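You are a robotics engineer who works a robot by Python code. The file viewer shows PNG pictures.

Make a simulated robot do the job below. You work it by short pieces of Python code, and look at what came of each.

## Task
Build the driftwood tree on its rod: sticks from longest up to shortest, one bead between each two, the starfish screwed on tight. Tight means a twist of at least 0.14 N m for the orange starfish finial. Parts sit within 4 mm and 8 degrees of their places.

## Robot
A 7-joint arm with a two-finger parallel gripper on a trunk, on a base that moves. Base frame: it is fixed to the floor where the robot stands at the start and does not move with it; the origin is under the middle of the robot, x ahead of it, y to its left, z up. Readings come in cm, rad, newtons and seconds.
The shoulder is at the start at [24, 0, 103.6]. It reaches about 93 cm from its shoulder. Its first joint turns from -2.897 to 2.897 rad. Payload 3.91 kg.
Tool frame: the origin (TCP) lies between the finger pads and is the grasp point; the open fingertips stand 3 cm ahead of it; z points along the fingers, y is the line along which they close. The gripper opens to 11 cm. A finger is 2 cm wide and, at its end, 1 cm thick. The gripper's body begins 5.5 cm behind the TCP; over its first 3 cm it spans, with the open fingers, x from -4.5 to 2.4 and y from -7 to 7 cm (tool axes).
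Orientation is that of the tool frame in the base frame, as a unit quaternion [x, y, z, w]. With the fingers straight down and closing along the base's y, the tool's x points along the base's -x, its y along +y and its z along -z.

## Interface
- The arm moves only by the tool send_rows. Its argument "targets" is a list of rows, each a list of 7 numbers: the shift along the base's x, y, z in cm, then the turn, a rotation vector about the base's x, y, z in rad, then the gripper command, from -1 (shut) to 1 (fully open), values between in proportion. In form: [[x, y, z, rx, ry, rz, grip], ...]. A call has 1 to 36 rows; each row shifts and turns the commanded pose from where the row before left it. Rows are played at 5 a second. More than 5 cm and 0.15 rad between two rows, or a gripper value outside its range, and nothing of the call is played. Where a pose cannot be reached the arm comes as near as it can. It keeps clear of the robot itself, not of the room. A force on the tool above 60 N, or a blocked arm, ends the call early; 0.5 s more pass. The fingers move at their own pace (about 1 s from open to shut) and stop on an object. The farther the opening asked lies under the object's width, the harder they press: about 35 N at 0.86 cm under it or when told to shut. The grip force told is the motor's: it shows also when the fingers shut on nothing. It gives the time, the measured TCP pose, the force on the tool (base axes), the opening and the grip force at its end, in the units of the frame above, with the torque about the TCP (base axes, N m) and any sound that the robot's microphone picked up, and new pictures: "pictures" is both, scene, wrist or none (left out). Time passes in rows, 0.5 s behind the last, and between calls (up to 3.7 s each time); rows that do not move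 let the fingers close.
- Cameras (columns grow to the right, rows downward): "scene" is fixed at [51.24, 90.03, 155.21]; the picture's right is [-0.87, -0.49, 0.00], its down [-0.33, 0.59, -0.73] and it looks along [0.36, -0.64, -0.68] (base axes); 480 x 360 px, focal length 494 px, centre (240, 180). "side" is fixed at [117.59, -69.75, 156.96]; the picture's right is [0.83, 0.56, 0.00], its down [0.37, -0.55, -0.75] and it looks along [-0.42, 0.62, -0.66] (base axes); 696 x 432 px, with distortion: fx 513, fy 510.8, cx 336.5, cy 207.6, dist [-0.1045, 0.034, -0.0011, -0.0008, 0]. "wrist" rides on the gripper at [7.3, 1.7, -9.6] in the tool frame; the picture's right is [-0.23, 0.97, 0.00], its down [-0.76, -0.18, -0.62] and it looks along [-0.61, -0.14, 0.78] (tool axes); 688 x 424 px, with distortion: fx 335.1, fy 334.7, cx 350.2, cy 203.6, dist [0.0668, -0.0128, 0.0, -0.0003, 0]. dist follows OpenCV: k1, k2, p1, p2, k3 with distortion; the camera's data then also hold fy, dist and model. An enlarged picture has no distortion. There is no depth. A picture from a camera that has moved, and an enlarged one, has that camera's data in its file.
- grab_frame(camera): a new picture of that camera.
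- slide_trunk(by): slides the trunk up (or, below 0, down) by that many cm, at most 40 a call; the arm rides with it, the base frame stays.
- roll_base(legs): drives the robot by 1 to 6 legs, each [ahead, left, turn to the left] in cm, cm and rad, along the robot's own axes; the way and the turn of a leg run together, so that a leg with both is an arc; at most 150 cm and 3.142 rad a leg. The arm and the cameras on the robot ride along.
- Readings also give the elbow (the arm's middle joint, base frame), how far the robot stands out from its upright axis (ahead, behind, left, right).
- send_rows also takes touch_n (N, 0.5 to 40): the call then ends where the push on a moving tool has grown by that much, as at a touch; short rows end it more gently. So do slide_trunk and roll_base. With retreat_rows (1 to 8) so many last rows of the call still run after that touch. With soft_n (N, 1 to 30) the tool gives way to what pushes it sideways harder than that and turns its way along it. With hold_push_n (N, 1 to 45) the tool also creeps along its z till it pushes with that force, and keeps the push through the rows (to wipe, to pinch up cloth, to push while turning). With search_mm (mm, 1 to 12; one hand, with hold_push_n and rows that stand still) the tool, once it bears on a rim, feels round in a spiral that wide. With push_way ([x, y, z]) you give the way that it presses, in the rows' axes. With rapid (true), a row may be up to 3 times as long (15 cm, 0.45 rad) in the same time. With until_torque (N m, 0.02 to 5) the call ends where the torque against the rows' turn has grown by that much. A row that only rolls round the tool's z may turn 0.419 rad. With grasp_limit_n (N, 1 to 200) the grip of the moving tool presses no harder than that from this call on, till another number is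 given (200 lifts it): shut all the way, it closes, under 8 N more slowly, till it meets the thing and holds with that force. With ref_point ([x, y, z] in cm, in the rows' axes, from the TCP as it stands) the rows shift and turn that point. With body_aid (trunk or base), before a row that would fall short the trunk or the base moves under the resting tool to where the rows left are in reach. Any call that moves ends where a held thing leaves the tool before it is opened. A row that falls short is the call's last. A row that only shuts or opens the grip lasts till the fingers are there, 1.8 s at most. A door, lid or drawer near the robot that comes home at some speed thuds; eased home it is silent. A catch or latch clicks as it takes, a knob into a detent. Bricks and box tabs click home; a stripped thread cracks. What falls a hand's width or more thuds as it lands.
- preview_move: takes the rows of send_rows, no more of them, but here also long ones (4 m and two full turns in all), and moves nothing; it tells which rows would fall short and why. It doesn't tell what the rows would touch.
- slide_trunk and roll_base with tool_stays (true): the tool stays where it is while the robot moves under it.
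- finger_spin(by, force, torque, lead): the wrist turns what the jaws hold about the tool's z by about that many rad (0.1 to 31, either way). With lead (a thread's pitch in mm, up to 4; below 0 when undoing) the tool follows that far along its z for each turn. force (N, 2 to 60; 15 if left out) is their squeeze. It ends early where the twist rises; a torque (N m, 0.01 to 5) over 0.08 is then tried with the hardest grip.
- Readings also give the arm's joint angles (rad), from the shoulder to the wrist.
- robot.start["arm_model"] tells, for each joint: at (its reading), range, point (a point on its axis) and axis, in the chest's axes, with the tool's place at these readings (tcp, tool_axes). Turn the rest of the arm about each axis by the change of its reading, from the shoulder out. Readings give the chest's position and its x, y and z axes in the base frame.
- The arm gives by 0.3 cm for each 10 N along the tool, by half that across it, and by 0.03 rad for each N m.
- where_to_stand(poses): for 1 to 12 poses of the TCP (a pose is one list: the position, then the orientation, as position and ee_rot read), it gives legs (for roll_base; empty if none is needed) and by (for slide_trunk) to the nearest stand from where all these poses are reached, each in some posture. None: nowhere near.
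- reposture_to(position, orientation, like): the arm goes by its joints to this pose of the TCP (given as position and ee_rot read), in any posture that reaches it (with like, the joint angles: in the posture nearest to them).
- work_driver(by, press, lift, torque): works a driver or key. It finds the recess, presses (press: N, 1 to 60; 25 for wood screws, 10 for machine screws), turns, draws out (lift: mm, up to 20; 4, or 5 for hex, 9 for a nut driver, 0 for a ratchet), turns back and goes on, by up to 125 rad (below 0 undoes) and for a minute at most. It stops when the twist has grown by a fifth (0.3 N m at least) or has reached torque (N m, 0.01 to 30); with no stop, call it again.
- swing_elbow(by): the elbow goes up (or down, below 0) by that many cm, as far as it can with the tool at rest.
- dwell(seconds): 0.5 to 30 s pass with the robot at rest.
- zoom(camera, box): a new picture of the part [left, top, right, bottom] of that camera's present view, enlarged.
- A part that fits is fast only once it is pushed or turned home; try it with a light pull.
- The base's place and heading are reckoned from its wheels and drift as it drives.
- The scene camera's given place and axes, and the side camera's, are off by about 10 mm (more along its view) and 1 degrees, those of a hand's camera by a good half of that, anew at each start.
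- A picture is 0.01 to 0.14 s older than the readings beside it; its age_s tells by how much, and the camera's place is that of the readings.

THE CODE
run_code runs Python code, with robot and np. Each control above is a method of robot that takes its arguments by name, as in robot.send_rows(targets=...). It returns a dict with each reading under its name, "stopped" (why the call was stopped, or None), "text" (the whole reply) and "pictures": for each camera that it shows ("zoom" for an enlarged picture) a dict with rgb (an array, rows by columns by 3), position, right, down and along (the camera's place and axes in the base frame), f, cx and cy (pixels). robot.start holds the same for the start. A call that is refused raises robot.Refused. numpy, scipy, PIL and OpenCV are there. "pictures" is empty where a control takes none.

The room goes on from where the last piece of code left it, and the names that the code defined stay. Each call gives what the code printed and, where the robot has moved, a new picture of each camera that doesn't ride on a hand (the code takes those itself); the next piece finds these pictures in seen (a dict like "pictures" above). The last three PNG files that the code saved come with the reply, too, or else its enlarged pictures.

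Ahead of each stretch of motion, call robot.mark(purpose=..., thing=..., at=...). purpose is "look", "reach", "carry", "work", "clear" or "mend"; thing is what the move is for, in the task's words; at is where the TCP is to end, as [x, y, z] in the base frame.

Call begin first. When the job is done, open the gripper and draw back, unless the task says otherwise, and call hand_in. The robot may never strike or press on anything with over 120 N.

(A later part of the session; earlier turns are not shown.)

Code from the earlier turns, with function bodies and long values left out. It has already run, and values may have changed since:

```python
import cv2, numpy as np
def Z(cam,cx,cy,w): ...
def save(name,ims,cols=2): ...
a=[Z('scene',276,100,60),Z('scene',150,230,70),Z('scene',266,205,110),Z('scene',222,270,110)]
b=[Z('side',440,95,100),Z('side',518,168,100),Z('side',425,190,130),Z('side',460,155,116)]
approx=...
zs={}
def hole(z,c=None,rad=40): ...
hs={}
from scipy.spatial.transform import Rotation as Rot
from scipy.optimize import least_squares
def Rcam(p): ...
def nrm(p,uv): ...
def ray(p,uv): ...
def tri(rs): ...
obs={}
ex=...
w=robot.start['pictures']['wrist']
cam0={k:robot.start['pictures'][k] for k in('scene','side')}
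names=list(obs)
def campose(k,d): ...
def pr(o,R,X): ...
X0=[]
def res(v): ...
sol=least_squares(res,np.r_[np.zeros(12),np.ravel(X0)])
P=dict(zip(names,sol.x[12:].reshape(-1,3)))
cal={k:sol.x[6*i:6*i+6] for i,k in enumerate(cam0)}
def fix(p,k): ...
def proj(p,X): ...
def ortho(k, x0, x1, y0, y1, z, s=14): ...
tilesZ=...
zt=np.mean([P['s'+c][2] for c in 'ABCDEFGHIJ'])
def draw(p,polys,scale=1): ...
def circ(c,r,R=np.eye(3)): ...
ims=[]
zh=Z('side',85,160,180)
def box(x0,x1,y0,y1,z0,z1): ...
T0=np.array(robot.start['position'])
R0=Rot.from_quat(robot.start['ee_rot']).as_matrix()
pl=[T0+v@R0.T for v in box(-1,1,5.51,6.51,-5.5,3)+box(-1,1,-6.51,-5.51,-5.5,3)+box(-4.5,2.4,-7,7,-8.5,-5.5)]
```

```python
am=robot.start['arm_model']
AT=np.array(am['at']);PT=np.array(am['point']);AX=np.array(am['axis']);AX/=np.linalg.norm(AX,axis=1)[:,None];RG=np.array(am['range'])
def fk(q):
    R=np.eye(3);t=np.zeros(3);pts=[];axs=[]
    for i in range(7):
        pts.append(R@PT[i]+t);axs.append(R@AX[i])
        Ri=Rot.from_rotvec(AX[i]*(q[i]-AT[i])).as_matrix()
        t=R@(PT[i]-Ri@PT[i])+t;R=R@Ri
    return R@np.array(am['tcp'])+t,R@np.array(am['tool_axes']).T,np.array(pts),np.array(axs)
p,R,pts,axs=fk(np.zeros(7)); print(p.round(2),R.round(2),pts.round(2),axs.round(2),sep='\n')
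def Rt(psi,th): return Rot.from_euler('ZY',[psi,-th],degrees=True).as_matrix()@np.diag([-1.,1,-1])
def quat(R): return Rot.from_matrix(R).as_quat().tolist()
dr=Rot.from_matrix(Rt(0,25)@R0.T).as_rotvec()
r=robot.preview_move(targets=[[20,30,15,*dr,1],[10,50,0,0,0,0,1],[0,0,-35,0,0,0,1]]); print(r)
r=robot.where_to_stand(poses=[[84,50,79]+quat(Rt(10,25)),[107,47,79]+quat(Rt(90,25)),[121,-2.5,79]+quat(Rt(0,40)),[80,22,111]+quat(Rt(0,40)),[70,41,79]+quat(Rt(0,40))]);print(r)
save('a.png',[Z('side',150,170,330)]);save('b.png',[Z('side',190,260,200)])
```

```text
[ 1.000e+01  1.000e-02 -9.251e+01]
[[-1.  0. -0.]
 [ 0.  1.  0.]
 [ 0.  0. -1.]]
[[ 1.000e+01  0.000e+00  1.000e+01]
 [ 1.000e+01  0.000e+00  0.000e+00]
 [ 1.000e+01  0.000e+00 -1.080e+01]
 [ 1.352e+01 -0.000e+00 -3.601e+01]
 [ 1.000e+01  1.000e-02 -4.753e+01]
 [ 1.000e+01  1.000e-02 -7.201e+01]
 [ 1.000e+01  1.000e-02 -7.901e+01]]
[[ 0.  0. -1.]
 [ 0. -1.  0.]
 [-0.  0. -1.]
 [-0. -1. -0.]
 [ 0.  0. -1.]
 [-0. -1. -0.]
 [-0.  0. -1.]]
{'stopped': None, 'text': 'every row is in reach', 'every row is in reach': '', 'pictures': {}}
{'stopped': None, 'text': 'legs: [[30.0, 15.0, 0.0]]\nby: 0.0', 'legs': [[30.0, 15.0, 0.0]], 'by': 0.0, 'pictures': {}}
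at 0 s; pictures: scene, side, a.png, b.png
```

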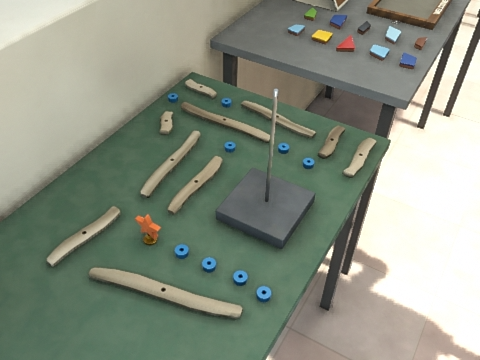

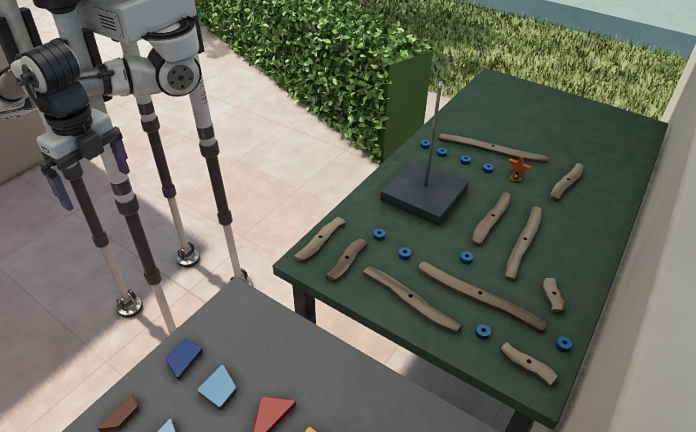

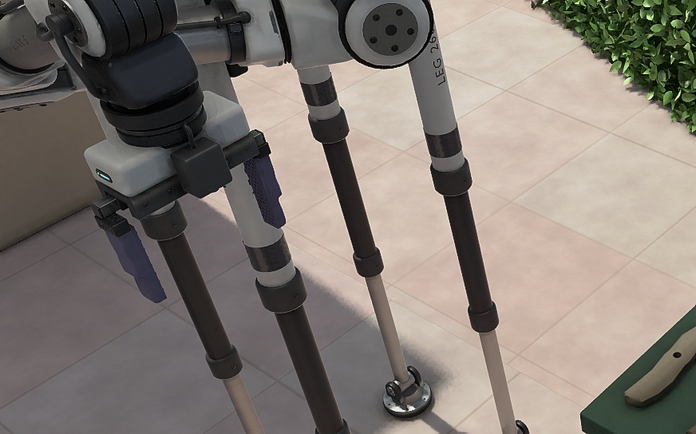

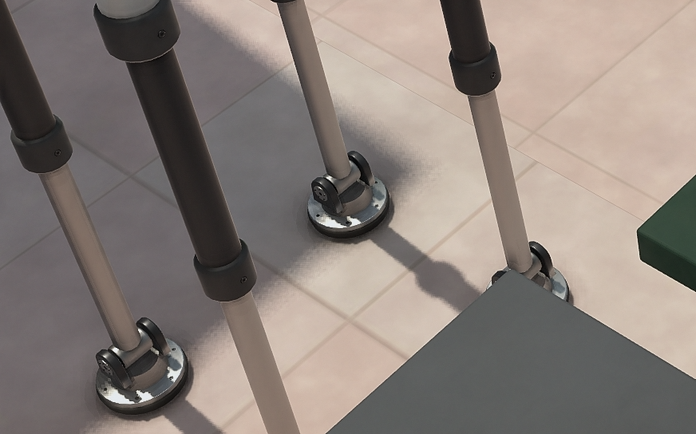

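```python
def Rz(a): c,s=np.cos(a),np.sin(a); return np.array([[c,-s,0],[s,c,0],[0,0,1]])
def Ry(a): c,s=np.cos(a),np.sin(a); return np.array([[c,0,s],[0,1,0],[-s,0,c]])
U0=np.array([3.52,0,-36.01]);F0=np.array([-3.52,0,-36.0]);D0=np.diag([-1.,1,-1])
def fk2(q,S):
    R1=Rz(-q[0]);R2=R1@Ry(-q[1]);R3=R2@Rz(-q[2]);E=S+R3@U0;R4=R3@Ry(-q[3]);W=E+R4@F0
    R5=R4@Rz(-q[4]);R6=R5@Ry(-q[5]);R7=R6@Rz(-q[6]);T=W+R7@[0,0,-20.5]
    ax=np.array([[0,0,-1],-R1[:,1],-R2[:,2],-R3[:,1],-R4[:,2],-R5[:,1],-R6[:,2]])
    return T,R7@D0,E,W,ax
def zyz(M,sg):
    b=sg*np.arccos(np.clip(M[2,2],-1,1)); s=np.sign(np.sin(b)) or 1
    return -np.arctan2(s*M[1,2],s*M[0,2]),-b,-np.arctan2(s*M[2,1],-s*M[2,0])
def ik(T,R,S,phi,ws=1):
    W=T-20.5*R[:,2];v=W-S;d=np.linalg.norm(v)
    if d>72.3 or d<27.2: return None
    q4=2*np.arccos(d/72.354)+0.195;e=v/d
    up=np.array([0,0,1.])-e[2]*e;up/=np.linalg.norm(up);rt=np.cross(e,up)
    n=np.cos(phi)*up+np.sin(phi)*rt
    w0=U0+Ry(-q4)@F0;e0=w0/np.linalg.norm(w0);n0=U0-(U0@e0)*e0;n0/=np.linalg.norm(n0)
    R3=np.c_[e,n,np.cross(e,n)]@np.c_[e0,n0,np.cross(e0,n0)].T
    q1,q2,q3=zyz(R3,-1)
    q5,q6,q7=zyz((R3@Ry(-q4)).T@R@D0,ws)
    return np.array([q1,q2,q3,q4,q5,q6,q7])
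S0=np.array([23.91,-.12,103.61])
for ph in(1.5,1.8,1.9): 
    q=ik(T0,R0,S0,ph);print(q.round(2),fk2(q,S0)[0].round(2),fk2(q,S0)[2].round(1))
ROD=P['rodtop'].copy();ZT=75.81
def segd(A,B):
    t=np.linspace(0,1,25)[:,None];X=A+t*(B-A);dz=np.maximum(X[:,2]-ROD[2],0)
    return np.min(np.sqrt(((X[:,:2]-ROD[:2])**2).sum(1)+dz**2))
def clr(q,S):
    T,R,E,W,_=fk2(q,S);return min(segd(S,E),segd(E,W))
def gp(X,psi,th,off=0):
    R=Rt(psi,th);h=np.array([np.cos(np.radians(psi)),np.sin(np.radians(psi)),0])
    return np.array(X)-off*h-2.2*R[:,2],R
heads=dict(sA=8,sE=0,sC=92,sF=-10,sD=90,sB=80,sH=90,sG=92,sJ=-5,sI=-60)
def rep(S,poses):
    for n,(T,R) in poses.items():
        s=''
        for ph in(-30,0,30,45,60,75,90,120):
            q=ik(T,R,S,np.radians(ph))
            if q is None: s='  unreachable';break
            m=np.minimum(q-RG[:,0],RG[:,1]-q)
            s+=' %5.1f'%clr(q,S) if m.min()>0.03 else '   J%d '%(m.argmin()+1)
        print('%-9s d=%4.1f'%(n,np.linalg.norm(T-20.5*R[:,2]-S)),s)
poses={n:gp(P[n]-[0,0,.7],h,25,3) for n,h in heads.items()}
for n in ['b%d'%i for i in range(1,10)]: poses[n]=gp(P[n]-[0,0,.6],30 if n in('b6','b7','b5') else 0,40)
poses['star']=gp(P['star']-[0,0,3],0,0)
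for z in(80,95,109):
    poses['rb%d'%z]=gp([*ROD[:2],z],50,40);poses['rs%d'%z]=gp([*ROD[:2],z],50,25,3)
poses['rstar']=gp([*ROD[:2],113],0,0)
for S in([43,25,116.5],[47,35,116.5]):
    print(S);rep(np.array(S),poses)
```

```text
[ 2.11  1.88 -1.21  1.93  2.   -1.78 -0.08] [ 43.8  -36.73 104.07] [  9.2 -30.8 115.8]
[ 2.01  1.66 -1.06  1.93  1.86 -2.01  0.01] [ 43.8  -36.73 104.07] [ 11.6 -33.8 108.5]
[ 1.97  1.59 -1.01  1.93  1.81 -2.09  0.04] [ 43.8  -36.73 104.07] [ 12.8 -34.5 106.1]
[43, 25, 116.5]
sA        d=44.6    J3    J3    J3   14.9   9.6   5.0   5.3  10.5
sE        d=58.7    J3    J3    J3   23.4  24.0  24.1  24.0  23.0
sC        d=69.9    J3    J3    J5   13.5  14.3  14.8  14.9  13.7
sF        d=53.1    J3    J3    J3   28.6  28.6  28.6  28.6  28.5
sD        d=60.4    J3    J3    J5   15.7  16.6  16.9  16.7  15.3
sB        d=68.1    J3    J3    J5    6.1   3.9   2.0   1.6   0.6
sH        d=53.7    J3    J3    J3   39.3  39.4  39.4  39.4  39.4
sG        d=59.8    J7    J3    J3   37.8  38.4  38.7  38.8  38.3
sJ        d=74.2   unreachable
sI        d=71.3    J5    J3    J3    5.1   5.5   5.8   5.9   5.1
b1        d=42.9    J3    J3    J3    8.2   5.1   5.7   7.4  11.5
b2        d=38.2    J3    J3    J3   10.2   6.9   7.8  10.2  15.3
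b3        d=33.7    J3    J3    J3    J3    8.0   8.6  12.2  19.0
b4        d=31.3    J3    J3    J3    J3    9.2   6.0  10.4  19.9
b5        d=54.3    J3    J3    J3    J5   22.0  22.0  22.0  21.9
b6        d=49.3    J3    J3    J3    J5   28.7  28.7  28.7  28.7
b7        d=43.5    J3    J3    J7   29.7  29.7  29.7  29.7  29.7
b8        d=65.2    J3    J3    J3   27.4  28.5  28.9  28.8  27.3
b9        d=74.3   unreachable
star      d=58.7    J3    J3    J3   11.7   8.5   5.1   2.0   0.9
rb80      d=37.3    J3    J3    J3   14.6  14.6  14.6  14.6  14.6
rs80      d=36.3    J3    J3    J3   12.6  12.6  12.6  12.6  12.6
rb95      d=32.3    J2    J3    J2    J2   15.6  15.6  15.6  15.6
rs95      d=32.6    J2    J2    J2    J2   15.2  15.2  15.2  15.2
rb109     d=33.5    J2    J2    J2    J2    J2   24.3  24.3  24.3
rs109     d=35.1    J2    J2    J2    J2    J2   25.9  25.9  25.7
rstar     d=42.8    J2    J2    J2    J2    J2   28.6  27.7   J6 
[47, 35, 116.5]
sA        d=37.0    J3    J3    J3   15.5   9.8   5.1   6.2  12.8
sE        d=60.6    J3    J3    J3   20.7  21.5  21.8  21.7  20.2
sC        d=69.6    J3    J3    J5   10.0  10.5  10.9  11.0   9.7
sF        d=57.1    J3    J3    J3   27.7  28.1  28.2  28.0  27.1
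sD        d=60.1    J3    J3    J5   13.4  14.1  14.5  14.3  12.5
sB        d=63.5    J3    J3    J5    9.5   6.2   3.1   1.9   1.1
sH        d=60.4    J3    J3    J3   35.9  36.5  36.8  36.9  36.4
sG        d=65.6    J3    J3    J3   32.2  33.1  33.5  33.7  32.9
sJ        d=76.2   unreachable
sI        d=69.1    J3    J3    J3    6.3   5.6   5.3   5.3   3.7
b1        d=37.0    J3    J3    J3    8.0   5.7   7.4   9.7  14.2
b2        d=32.3    J3    J3    J3    J3    7.5  10.2  13.3  18.6
b3        d=28.0    J3    J3    J3    J3    J3    J4    J4    J4 
b4        d=25.6   unreachable
b5        d=56.6    J3    J3    J3    J5   21.6  21.6  21.5  20.5
b6        d=54.0    J3    J3    J3    J5   28.7  28.7  28.7  28.5
b7        d=49.0    J3    J3    J3    J5   29.7  29.7  29.7  29.7
b8        d=68.0    J3    J3    J3    J5   22.8  23.4  23.4  21.9
b9        d=75.3   unreachable
star      d=52.9    J3    J3    J3   13.6   9.7   5.5   1.2   2.4
rb80      d=39.5    J7    J3    J3    J5   14.6  14.6  14.6  14.6
rs80      d=38.0    J7    J3    J3   12.6  12.6  12.6  12.6  12.6
rb95      d=34.8    J2    J3    J2    J2   15.6  15.6  15.6  15.6
rs95      d=34.5    J2    J3    J2    J2   15.2  15.2  15.2  15.2
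rb109     d=35.9    J2    J2    J2    J2    J2   24.3  24.3  24.3
rs109     d=36.9    J2    J2    J2    J2    J2   25.9  25.9  25.6
rstar     d=41.3    J2    J2    J2    J2    J2   28.6  27.7   J6
at 0 s; pictures: none, as the robot has not moved
```

```python
sd=fix(cam0['side'],'side');sc=fix(cam0['scene'],'scene')
def onz(p,uv,z):
    o,d=ray(p,uv);return o+d*(z-o[2])/d[2]
for uv in[(380,160),(300,105),(210,30),(188,260),(128,305),(240,282)]: print(uv,onz(sd,uv,0).round(1))
for uv in[(275,268),(484,69),(667,123),(556,420),(238,282)]: print('table',uv,onz(sd,uv,ZT).round(1))
for uv in[(328,307),(352,272)]: print('leg',uv,onz(sc,uv,0).round(1))
def mk(d):
    o={}
    for n,h in d.items():
        if n=='star': o[n]=gp(P['star']-[0,0,3],0,0)
        elif n=='rod':
            for z in(80,95,109):
                o['rb%d'%z]=gp([*ROD[:2],z],h,40);o['rs%d'%z]=gp([*ROD[:2],z],h,25,3)
            o['rstar']=gp([*ROD[:2],113],0,0)
        elif n[0]=='s': o[n]=gp(P[n]-[0,0,.7],h,25,3)
        else: o[n]=gp(P[n]-[0,0,.6],h,40)
    return o
S=[46,60,114];print(S);rep(np.array(S),mk(dict(sA=8,sB=-100,sD=-90,sC=-88,sI=-60,b1=-30,b2=-30,b3=-30,b4=-10,star=0,rod=-10)))
S=[46,8,114];print(S);rep(np.array(S),mk(dict(sE=0,sC=92,sF=-10,sD=90,sH=-90,sG=-88,sJ=-5,sI=-60,b5=0,b6=0,b7=0,b8=0,b9=0,rod=65)))
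```

```text
(380, 160) [ 15.  120.8   0. ]
(300, 105) [-53.4 142.4   0. ]
(210, 30) [-183.5  196.3    0. ]
(188, 260) [-15.3  14.9   0. ]
(128, 305) [-17.2 -15.4   0. ]
(240, 282) [10.9 18.3  0. ]
table (275, 268) [ 65.8 -17.   75.8]
table (484, 69) [67.1 97.1 75.8]
table (667, 123) [128.4  97.   75.8]
table (556, 420) [126.3 -17.6  75.8]
table (238, 282) [ 61.9 -24.4  75.8]
leg (328, 307) [ 68.8 -12.5   0. ]
leg (352, 272) [ 66.6 -31.5   0. ]
[46, 60, 114]
sA        d=35.6    J3    J3    J3   21.5  21.2  22.2  23.6  26.2
sB        d=68.0    J5    J3    J3   30.0  27.6  26.0  25.6  27.4
sD        d=60.1    J5    J3    J3   12.7  10.9  10.3  10.5  12.5
sC        d=69.0    J5    J3    J3   15.0  13.8  13.2  13.1  14.3
sI        d=79.0   unreachable
b1        d=39.3    J3    J3    J3   19.5  19.4  20.7  22.2  25.0
b2        d=34.3    J3    J3    J3   21.7  23.0  24.8  26.2  28.0
b3        d=29.8    J3    J3    J3    J3   28.1  29.8  30.7  30.8
b4        d=27.9    J3    J3    J3    J3    J4    J4    J4    J4 
star      d=56.2    J3    J3    J3   17.2  14.6  12.7  12.4  14.7
rb80      d=44.3    J3    J3    J3   14.6  14.6  14.6  14.6  14.6
rs80      d=44.4    J3    J3    J3   12.6  12.6  12.6  12.6  12.6
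rb95      d=41.1    J2    J3    J2    J2   15.6  15.6  15.6  15.6
rs95      d=42.4    J2    J3    J2    J2   15.2  15.2  15.2  15.2
rb109     d=42.9    J2    J2    J2    J2    J2   24.3  24.3  24.3
rs109     d=45.1    J2    J2    J2    J2    J2   25.9  25.9  25.7
rstar     d=56.1    J2    J2    J2    J2    J2   28.4  27.4   J6 
[46, 8, 114]
sE        d=50.0    J3    J3    J3   25.0  25.0  25.0  25.0  25.0
sC        d=64.1    J3    J3    J5   24.0  25.1  25.6  25.6  24.1
sF        d=41.6    J3    J3    J3   28.6  28.6  28.6  28.6  28.6
sD        d=55.1    J3    J3    J5   20.0  20.3  20.4  20.3  19.6
sH        d=28.7    J3    J3    J3    J7    J7    J7   18.9   J6 
sG        d=35.4    J3    J3    J7    J7   17.0  17.0  17.0   J6 
sJ        d=64.6    J3    J3    J3   32.7  33.7  34.3  34.5  33.9
sI        d=68.3    J5    J3    J3   15.8  16.8  17.4  17.5  16.1
b5        d=42.9    J3    J3    J3   14.5  14.5  14.5  14.5  14.5
b6        d=33.7    J3    J3    J3   22.4  22.4  22.4  22.4  22.4
b7        d=27.8    J3    J3    J3    J3    J4    J4    J4    J4 
b8        d=54.8    J3    J3    J3   33.0  33.0  33.0  33.0  32.7
b9        d=66.3    J3    J3    J3   28.9  30.2  30.8  30.8  29.2
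rb80      d=33.4    J3    J3    J3   14.6  14.6  14.6  14.6  14.6
rs80      d=32.8    J2    J3    J2   12.6  12.6  12.6  12.6  12.6
rb95      d=29.0    J2    J2    J2    J2   15.6  15.6  15.6  15.6
rs95      d=30.0    J2    J2    J2    J2   15.2  15.2  15.2  15.2
rb109     d=31.5    J2    J2    J2    J2    J2   24.3  24.3  24.3
rs109     d=33.8    J2    J2    J2    J2    J2   25.9  25.9  25.5
rstar     d=43.6    J2    J2    J2    J2    J2   28.5  27.4   J6
at 0 s; pictures: none, as the robot has not moved
```

```python
LOG=[]
def upd(r):
    global st
    st=r; LOG.append({k:v for k,v in r.items() if k!='pictures'}); return r
def pose(r=None):
    r=r or st
    return np.array(r['position'],float),Rot.from_quat(r['ee_rot']).as_matrix()
def shoulder(r=None):
    r=r or st
    return np.array(r['chest position'])+10*np.array(r['chest axes'][0])
robot.mark(purpose='reach',thing='longest stick',at=[43.8,-36.7,115.1])
r=upd(robot.slide_trunk(by=11));print(r['text'])
robot.mark(purpose='reach',thing='longest stick',at=[64.8,22.3,115.1])
r=upd(robot.roll_base(legs=[[21,59,0]]));print(r['text'])
```

```text
clock: 1.8
position: [43.68, -36.83, 114.92]
ee_rot: [0.0, 1.0, 0.0, -0.001]
contact_force: [-0.1, -0.4, -0.1]
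ft_torque: [0.02, 0.0, -0.01]
opening: 11.02
gripper_force: 0.0
joint angles: [2.018, 1.667, -1.066, 1.934, 1.862, -1.998, 0.005]
elbow: [11.34, -33.6, 119.67]
trunk travel left (down, up): [-66.1, 2.1]
robot x, y, heading: [0.11, 0.06, 0.001]
stands out: [48.2, 34.0, 34.0, 43.7]
chest position: [13.99, 0.07, 114.28]
chest axes: [[1.0, 0.0, -0.0001], [0.0, 1.0, 0.0001], [0.0001, -0.0001, 1.0]]
clock: 6.9
position: [64.87, 23.24, 114.95]
ee_rot: [-0.001, 1.0, 0.0, -0.001]
contact_force: [0.3, -0.3, 0.6]
ft_torque: [0.01, 0.01, 0.0]
opening: 11.02
gripper_force: 0.0
joint angles: [2.018, 1.669, -1.065, 1.934, 1.862, -2.0, 0.005]
elbow: [32.63, 26.44, 119.47]
trunk travel left (down, up): [-65.9, 2.4]
robot x, y, heading: [20.98, 59.69, 0.001]
stands out: [48.2, 34.0, 34.0, 43.7]
chest position: [35.05, 59.82, 114.42]
chest axes: [[1.0, 0.0023, 0.0002], [-0.0023, 1.0, 0.0002], [-0.0002, -0.0002, 1.0]]
at 7 s; pictures: scene, side
```

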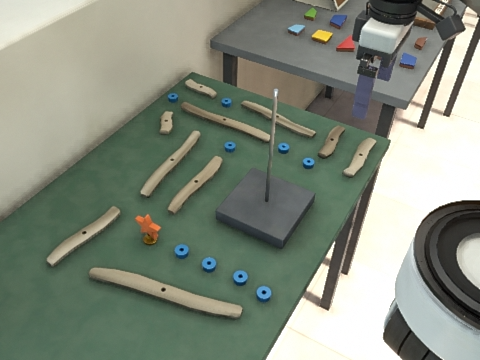

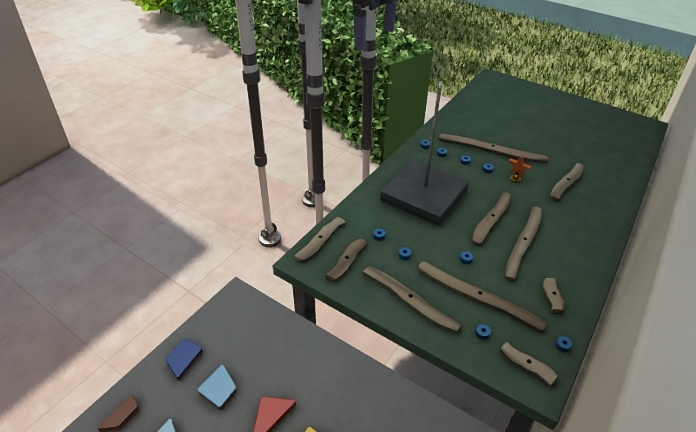

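```python
T,R=pose()
w1=robot.grab_frame(camera='wrist');print(w1['text']); w1=w1['pictures']['wrist']
print({a:b for a,b in w1.items() if a!='rgb'})
print(R.T@(w1['position']-T), (R.T@Rcam(w1)).T.round(4)); print(R0.T@(w['position']-T0),(R0.T@Rcam(w)).T.round(4))
pl=[circ(P[n],.46) for n in approx]+[circ(P['rodtop'],.3),circ(P['rodbot'],.4)]
save('a.png',[draw(w1,pl,2)])
zh2=Z('scene',400,62,165)
CAMT=np.array([7.3,1.7,-9.6]); CAMR=R0.T@Rcam(w)
pl=[T+v@R.T for v in box(-1,1,5.51,6.51,-5.5,3)+box(-1,1,-6.51,-5.51,-5.5,3)+box(-4.5,2.4,-7,7,-8.5,-5.5)+[CAMT+u@CAMR.T for u in box(-2.1,2.1,-2.1,2.1,-2.3,0)]]
save('b.png',[draw(fix(zh2,'scene'),pl,2.5)])
```

```text
taken
{'position': array([ 57.66,  24.88, 124.47]), 'right': array([ 2.269e-01,  9.740e-01, -3.000e-04]), 'down': array([ 0.7613, -0.1771,  0.6238]), 'along': array([ 0.6075, -0.1417, -0.7816]), 'f': 335.1, 'cx': 350.2, 'cy': 203.6, 'fy': 334.7, 'dist': array([ 0.0668, -0.0128,  0.    , -0.0003,  0.    ]), 'model': 'radial', 'age_s': 0.038}
[ 7.22573113  1.65443573 -9.50556427] [[-2.288e-01  9.735e-01 -2.000e-04]
 [-7.597e-01 -1.786e-01 -6.253e-01]
 [-6.088e-01 -1.429e-01  7.804e-01]]
[ 7.38878524  1.66       -9.38524121] [[-0.2269  0.9739 -0.0011]
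 [-0.7604 -0.1778 -0.6246]
 [-0.6085 -0.1409  0.7809]]
at 7 s; pictures: a.png, b.png
```

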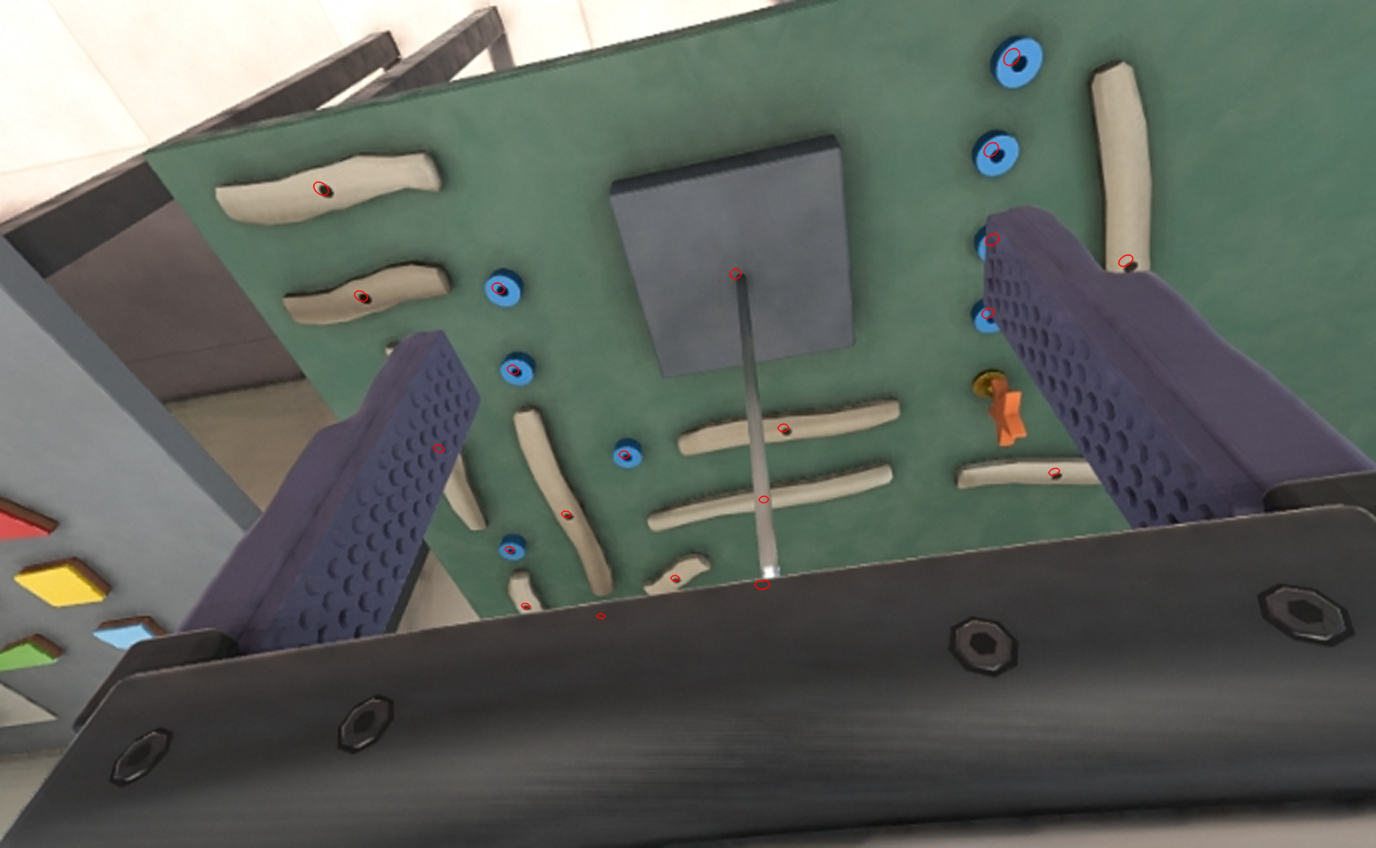

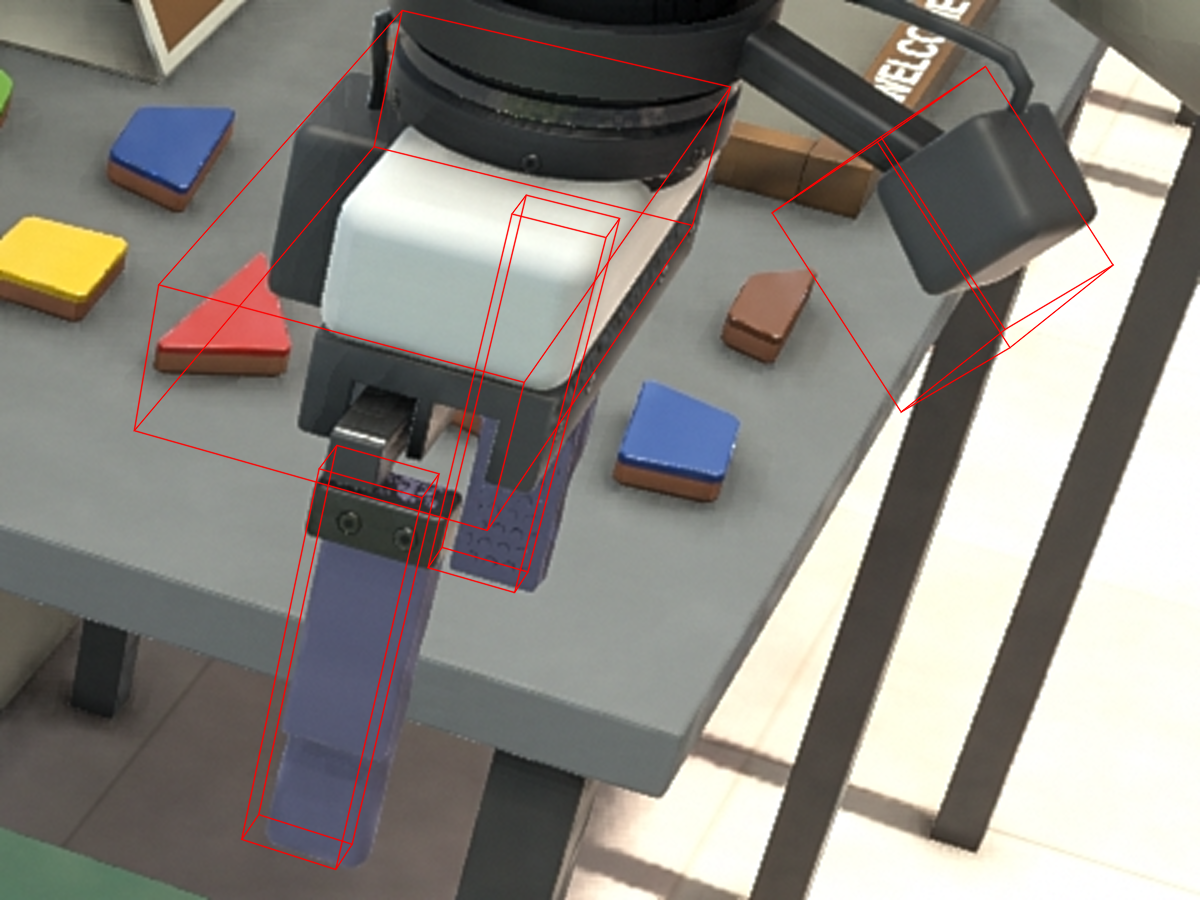

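```python
import time
def fit_hole(z,c,rpx,thr=None):
    # subpixel ellipse of a dark hole near pixel c, radius about rpx
    g=z['rgb'].astype('f4').max(2);H,W=g.shape;rad=int(rpx*2.2+12)
    x0,y0=max(int(c[0]-rad),0),max(int(c[1]-rad),0)
    sub=cv2.GaussianBlur(g,(0,0),.8)[y0:y0+2*rad,x0:x0+2*rad]
    if sub.size<100: return None
    hi=np.percentile(sub,85);m=(sub<(thr or .6)*hi).astype(np.uint8)
    n,l,s,ce=cv2.connectedComponentsWithStats(m);best=None
    for i in range(1,n):
        if s[i,4]<.2*np.pi*rpx**2 or s[i,4]>1.8*np.pi*rpx**2: continue
        if s[i,0]==0 or s[i,1]==0 or s[i,0]+s[i,2]>=sub.shape[1] or s[i,1]+s[i,3]>=sub.shape[0]: continue
        d=np.hypot(*(ce[i]+[x0,y0]-c))
        if best is None or d<best[0]: best=(d,i)
    if best is None: return None
    cs,_=cv2.findContours((l==best[1]).astype(np.uint8),cv2.RETR_EXTERNAL,cv2.CHAIN_APPROX_NONE)
    if len(cs[0])<8: return None
    e=cv2.fitEllipse(cs[0]);pts=cs[0][:,0].astype(float)-e[0]
    a_=np.radians(e[2]);u=pts@np.array([[np.cos(a_),-np.sin(a_)],[np.sin(a_),np.cos(a_)]])/(np.array(e[1])/2)
    err=np.std((np.linalg.norm(u,axis=1)-1))*e[1][0]/2
    return dict(c=np.array([e[0][0]+x0+.5,e[0][1]+y0+.5]),ax=np.array(e[1])+1,ang=e[2],err=err)
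HE=dict(t=np.array([7.3,1.7,-9.6]),R=Rcam(dict(right=[-.2275,.9738,0],down=[-.7605,-.178,-.6245],along=[-.608,-.142,.781])))
HE0=dict(HE)
OFF={'L1':np.zeros(6)};STN='L1'
PIV=np.array([81.,22,90])
def toW(T,R,o=None):
    o=OFF[STN] if o is None else o;Q=Rot.from_rotvec(o[3:]).as_matrix();return PIV+Q@(T-PIV)+o[:3],Q@R
def toB(T,R,o=None):
    o=OFF[STN] if o is None else o;Q=Rot.from_rotvec(o[3:]).as_matrix();return PIV+Q.T@(T-PIV-o[:3]),Q.T@R
def wcam(p,T,R):
    q=dict(p);q['position']=T+R@HE['t'];q['right'],q['down'],q['along']=(R@HE['R']).T;return q
SHOTS=[]
def shot(names,T,R,show=None):
    # T,R: tool pose in the robot's reckoning
    Tw,Rw=toW(T,R);pc=wcam(w,Tw,Rw);o={};tl=[]
    for n in names:
        v=Rcam(pc).T@(P[n]-pc['position'])
        if v[2]<3: continue
        uv=proj(pc,P[n])
        if not(15<uv[0]<673 and 10<uv[1]<330-uv[0]*.125): continue
        z=Z('wrist',*uv,max(115,335/v[2]*5));zc=wcam(z,Tw,Rw)
        rp=.46*z['f']/v[2];c=proj(zc,P[n]);e=fit_hole(z,c,rp)
        ok=e is not None and e['err']<1.0 and .8<e['ax'][1]/2/rp<1.45
        if ok: o[n]=nrm(z,e['c'])
        if show:
            im=z['rgb'].copy()
            if e: cv2.ellipse(im,(tuple(e['c']-.5),tuple(e['ax']),e['ang']),(255,0,0) if ok else (255,255,0),1)
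            t=cv2.getRectSubPix(im,(170,170),tuple(map(float,c)));cv2.putText(t,n,(2,14),0,.5,(255,255,0));tl.append(t)
    SHOTS.append(dict(T=T,R=R,o=o,stn=STN))
    if show and tl: save(show,tl,7)
    return o
t0=time.time();o=shot(list(approx),T,R,'a.png');print(list(o),time.time()-t0)
def pnp(o,T,R):
    f=lambda d:np.concatenate([pr(T+R@HE['t']+d[:3],Rot.from_rotvec(d[3:]).as_matrix()@R@HE['R'],P[n])-o[n] for n in o])
    s=least_squares(f,np.zeros(6));return s.x,np.abs(s.fun).max()
print(pnp(o,T,R))
pl=[T+v@R.T for v in box(-1,1,5.51,6.51,-5.5,3)+box(-1,1,-6.51,-5.51,-5.5,3)]
f1=Z('scene',368,100,60);f2=Z('side',375,35,87)
save('b.png',[draw(fix(f1,'scene'),pl,2),draw(fix(f2,'side'),pl,1.6)])
```

```text
['sB', 'sD', 'sE', 'sG', 'sH', 'b3', 'b4', 'b5', 'b6', 'b7', 'b8'] 14.165628910064697
(array([-0.34957774, -0.47830288, -0.38578904, -0.00079282, -0.00314955,
        0.00411834]), np.float64(0.00015483169983104839))
at 7 s; pictures: a.png
```

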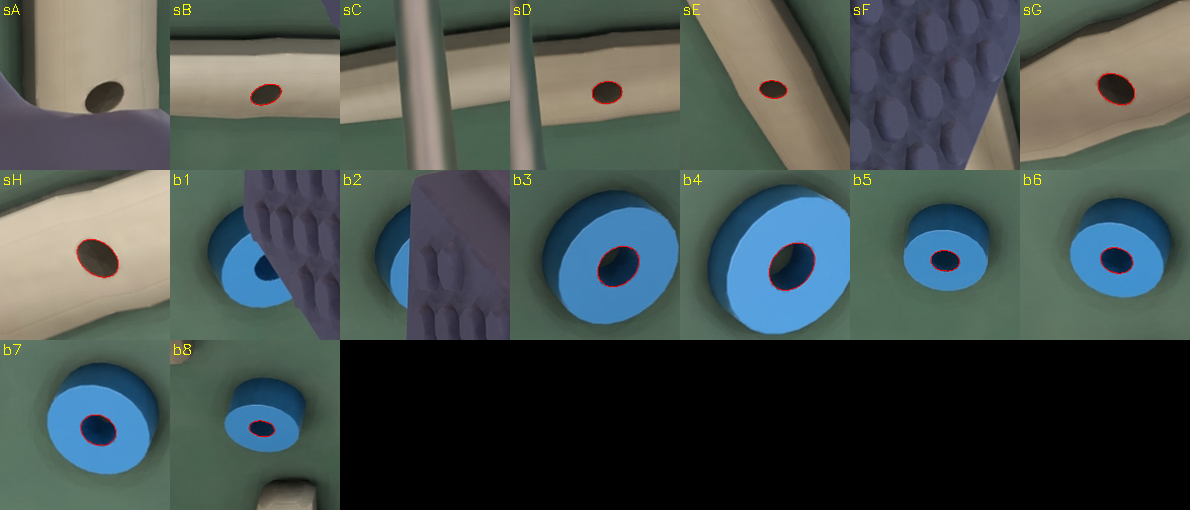

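View /workdir/runs/start0/b.png

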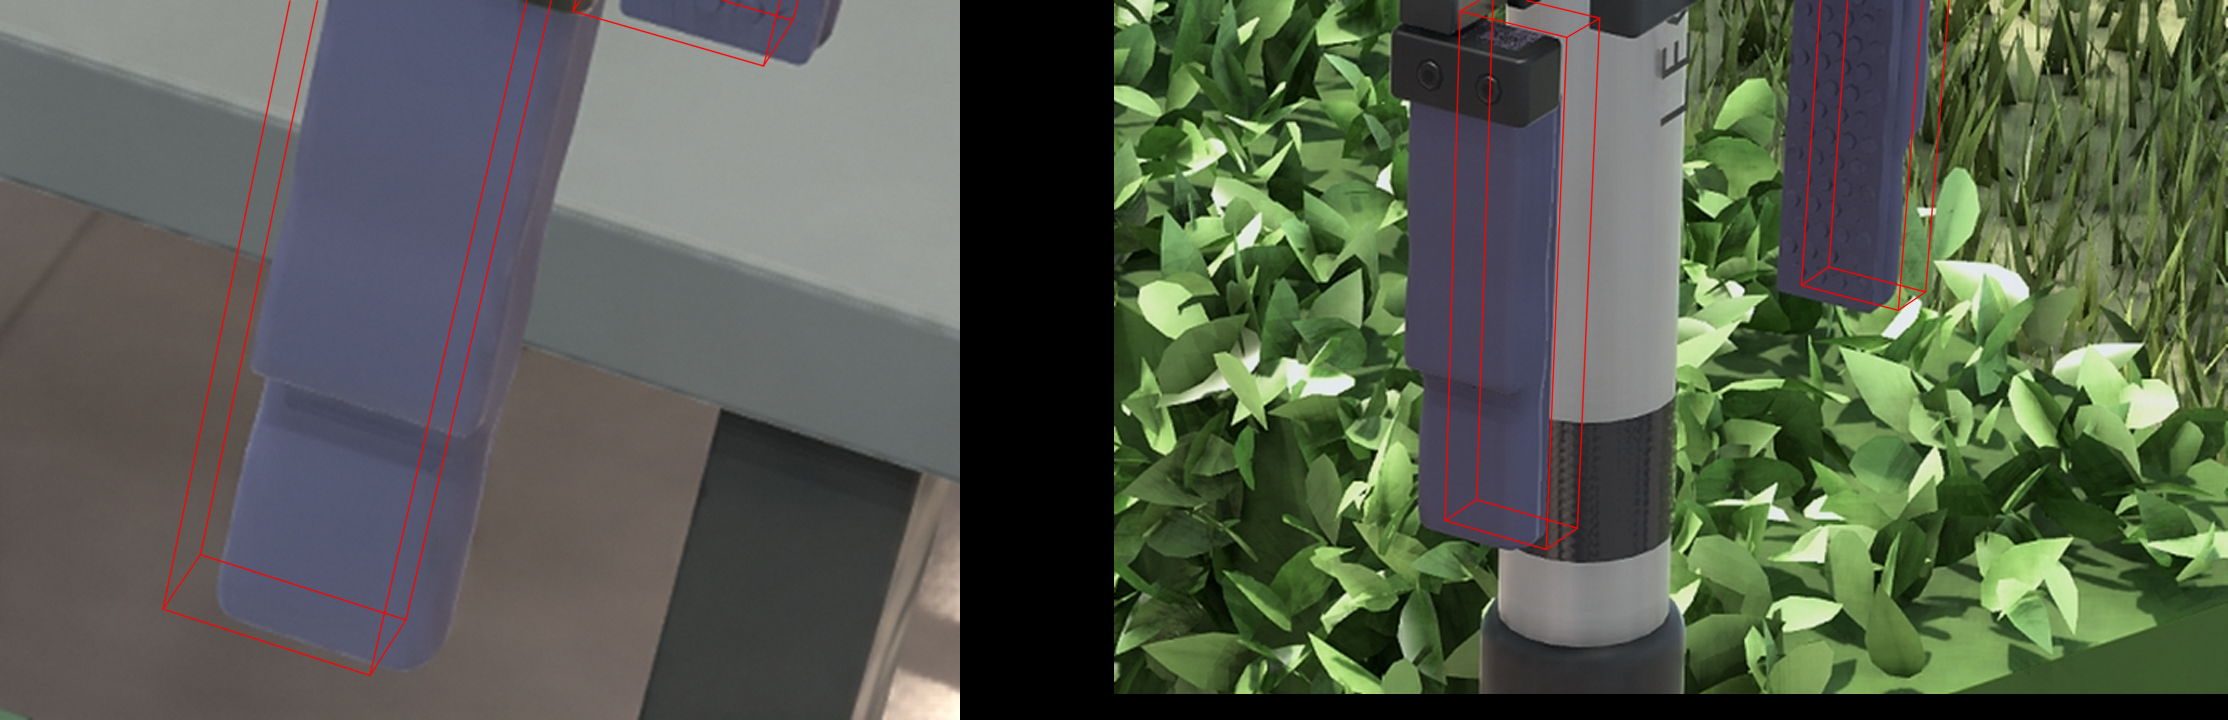

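```python
padL=Z('wrist',190,240,260);padR=Z('wrist',555,175,270)
def toolcam(p,t,Rc):
    q=dict(p);q['position']=np.array(t);q['right'],q['down'],q['along']=Rc.T;return q
def padrect(p,y,t,Rc,s=90):
    xs=np.arange(-1.5,1.5,1/s);zs_=np.arange(-3.5,3.6,1/s)
    X,Z_=np.meshgrid(xs,zs_);G=np.stack([X,np.full_like(X,y),Z_],-1)
    uv=proj(toolcam(p,t,Rc),G)-.5
    return cv2.remap(p['rgb'],uv[...,0].astype('f4'),uv[...,1].astype('f4'),cv2.INTER_LINEAR)
d=pnp(o,T,R)[0]
t1=HE0['t']+np.array([0,-.25,.3]);R1=R.T@Rot.from_rotvec(d[3:]).as_matrix()@R@HE0['R']
ims=[]
for p,y in((padL,-5.51),(padR,5.51)):
    im=np.clip(padrect(p,y,t1,R1).astype(float)*2,0,255).astype(np.uint8)
    for x in(-1,0,1): cv2.line(im,(int((x+1.5)*90),0),(int((x+1.5)*90),640),(255,0,0),1)
    for z in(0,3): cv2.line(im,(0,int((z+3.5)*90)),(270,int((z+3.5)*90)),(255,0,0),1)
    ims.append(cv2.resize(im,None,fx=1.5,fy=1.5))
save('a.png',ims);save('b.png',[padL,padR])
```

```text
at 7 s; pictures: a.png, b.png
```

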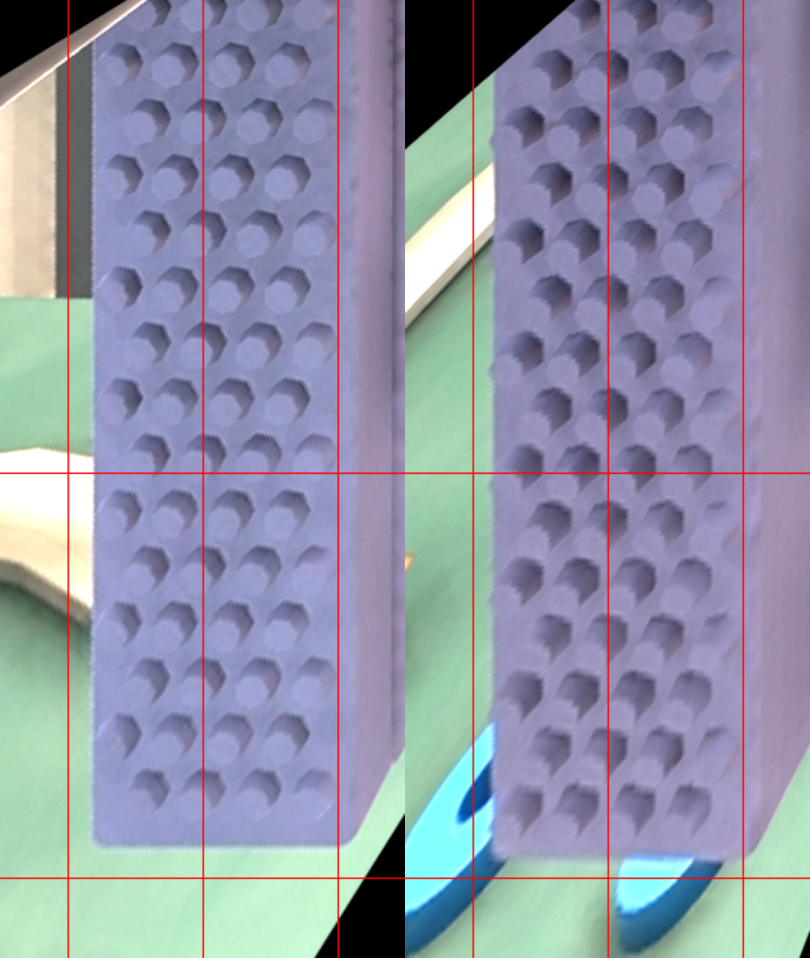

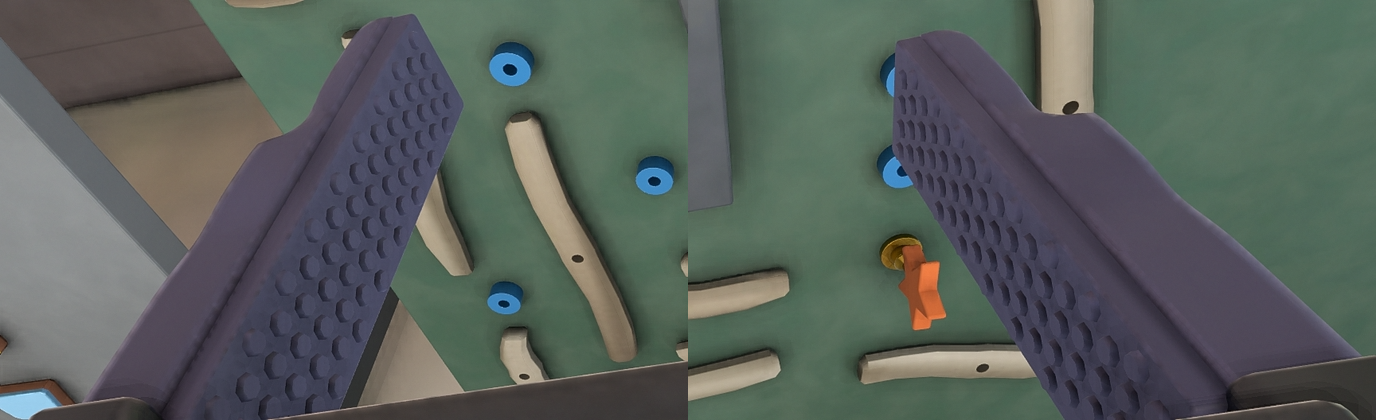

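```python
HEP=np.array([7.19,1.47,-9.18])
def calib(fitHE=True,verbose=True):
    stn=list(OFF);ns=len(stn);sh=[s for s in SHOTS if len(s['o'])>0]
    def f(v):
        t=HEP+v[:3];Rc=Rot.from_rotvec(v[3:6]).as_matrix()@HE0['R'];r=list(v[:3]/.08)+list(v[3:6]/.008)
        for i,k in enumerate(stn):
            o=v[6+6*i:12+6*i];r+=list(o/[2,2,.3,.002,.002,.02])
            if i: r+=list((o-v[6:12])[2:5]/[.05,.001,.001])
        for j,s in enumerate(sh):
            e=v[6+6*ns+6*j:12+6*ns+6*j];i=stn.index(s['stn'])
            Tw,Rw=toW(s['T']+e[:3],Rot.from_rotvec(e[3:]).as_matrix()@s['R'],v[6+6*i:12+6*i])
            r+=list(e[:3]/.07)+list(e[3:]/.003)
            for n,u in s['o'].items():
                c=Tw+Rw@t;dd=np.linalg.norm(P[n]-c);r+=list((pr(c,Rw@Rc,P[n])-u)/np.hypot(.0002,.012/dd))
        return np.array(r)
    s=least_squares(f,np.zeros(6+6*ns+6*len(sh)),loss='soft_l1',f_scale=2);v=s.x
    if fitHE: HE['t']=HEP+v[:3];HE['R']=Rot.from_rotvec(v[3:6]).as_matrix()@HE0['R']
    for i,k in enumerate(stn): OFF[k]=v[6+6*i:12+6*i]
    if verbose: print('cost %.1f'%s.cost,'HE',HE['t'].round(2),v[3:6].round(4),STN,OFF[STN].round(4),'last shot err',v[-6:].round(4))
    return v
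calib()
SC=20
oa=ortho('scene',60,132,-22,62,76.56,SC);ob=ortho('side',60,132,-22,62,76.56,SC)
def wood(im): 
    i=cv2.GaussianBlur(im,(0,0),1).astype(float);return (i[...,0]>i[...,1]*1.0)&(i[...,0]>25)&(i[...,1]>.55*i[...,0])
M=(wood(oa)&wood(ob)).astype(np.uint8);M=cv2.morphologyEx(M,cv2.MORPH_CLOSE,np.ones((25,25),np.uint8));M=cv2.morphologyEx(M,cv2.MORPH_OPEN,np.ones((5,5),np.uint8))
nl,lab=cv2.connectedComponents(M);OUT={};vis=(oa//2+ob//2).copy()
for n in [k for k in approx if k[0]=='s']:
    i=lab[int((132-P[n][0])*SC),int((62-P[n][1])*SC)]
    c=max(cv2.findContours((lab==i).astype(np.uint8),cv2.RETR_EXTERNAL,cv2.CHAIN_APPROX_NONE)[0],key=len);cv2.polylines(vis,[c],True,(255,0,0),1)
    OUT[n]=np.c_[132-(c[:,0,1]+.5)/SC,62-(c[:,0,0]+.5)/SC]-P[n][:2]
    from scipy.spatial.distance import pdist
    print(n,'len %.1f'%pdist(OUT[n][::2]).max())
save('a.png',[cv2.resize(vis,None,fx=.75,fy=.75,interpolation=cv2.INTER_AREA)])
def gripspot(n,psi0,off):
    best=None
    for psi in np.arange(psi0-25,psi0+25.1,1):
        u=OUT[n]@Rz(np.radians(psi))[:2,:2];m=np.abs(u[:,0]+off)<.9
        if m.sum()<10: continue
        y=u[m,1];c=(y.max()+y.min())/2;wd=y.max()-y.min()
        sl=[np.polyfit(u[m][k,0],u[m][k,1],1)[0] for k in(y>c,y<c)]
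        if best is None or abs(sum(sl))<best[0]: best=(abs(sum(sl)),psi,c,wd,np.degrees(sl[0]-sl[1]))
    return best[1:]
for n,h in dict(sA=8,sE=0,sC=92,sF=-10,sD=-90,sB=-100,sH=90,sG=92,sJ=-5,sI=-60).items():
    print(n,[np.round(gripspot(n,h,o_),2).tolist() for o_ in(0,2,3,4)])
```

```text
cost 0.7 HE [ 7.19  1.47 -9.18] [ 0.0007 -0.0026 -0.0005] L1 [-4.403e-01 -1.663e-01  3.620e-02 -0.000e+00 -1.000e-04  3.600e-03] last shot err [-0.0005 -0.0002  0.002  -0.0001 -0.0004  0.0001]
sA len 30.1
sB len 18.1
sC len 25.6
sD len 20.8
sE len 27.8
sF len 23.1
sG len 13.7
sH len 15.9
sI len 9.1
sJ len 11.0
sA [[12.0, -0.19, 2.99, -0.69], [8.0, -0.24, 2.92, 0.14], [8.0, -0.25, 2.92, -0.22], [9.0, -0.19, 2.92, 1.61]]
sE [[-1.0, -0.0, 3.49, 0.49], [3.0, 0.06, 3.46, 2.36], [1.0, -0.03, 3.37, 2.36], [2.0, 0.02, 3.33, 3.28]]
sC [[93.0, -0.0, 2.9, 1.71], [90.0, -0.01, 2.75, 7.92], [89.0, -0.05, 2.65, 8.44], [90.0, 0.01, 2.5, 3.92]]
sF [[-15.0, 0.01, 3.41, -6.07], [-13.0, 0.01, 3.23, 8.77], [-13.0, 0.03, 3.09, 7.7], [-11.0, 0.16, 2.96, 5.3]]
sD [[-92.0, -0.05, 3.06, -0.1], [-97.0, -0.12, 2.97, 1.88], [-96.0, -0.07, 2.95, 3.5], [-94.0, 0.05, 2.87, 3.25]]
sB [[-100.0, -0.06, 3.05, -0.71], [-104.0, -0.09, 3.1, 2.26], [-104.0, -0.08, 3.07, 0.86], [-98.0, 0.26, 3.08, 9.15]]
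sH [[92.0, -0.01, 2.93, -1.75], [94.0, 0.02, 2.9, 1.09], [92.0, -0.05, 2.94, -5.72], [86.0, -0.45, 2.94, 0.55]]
sG [[97.0, -0.03, 2.96, -1.55], [97.0, -0.03, 2.81, 2.23], [92.0, -0.31, 2.83, -2.71], [87.0, -0.58, 2.82, 0.95]]
sJ [[-8.0, -0.01, 3.39, -6.6], [-2.0, -0.0, 3.29, 8.36], [-13.0, -0.45, 3.15, 18.43], [-25.0, -1.13, 2.82, 28.37]]
sI [[-53.0, 0.02, 3.0, 4.2], [-64.0, -0.33, 3.07, 5.77], [-76.0, -0.81, 2.93, 23.17], [-84.0, -1.22, 2.56, 107.64]]
at 7 s; pictures: a.png
```

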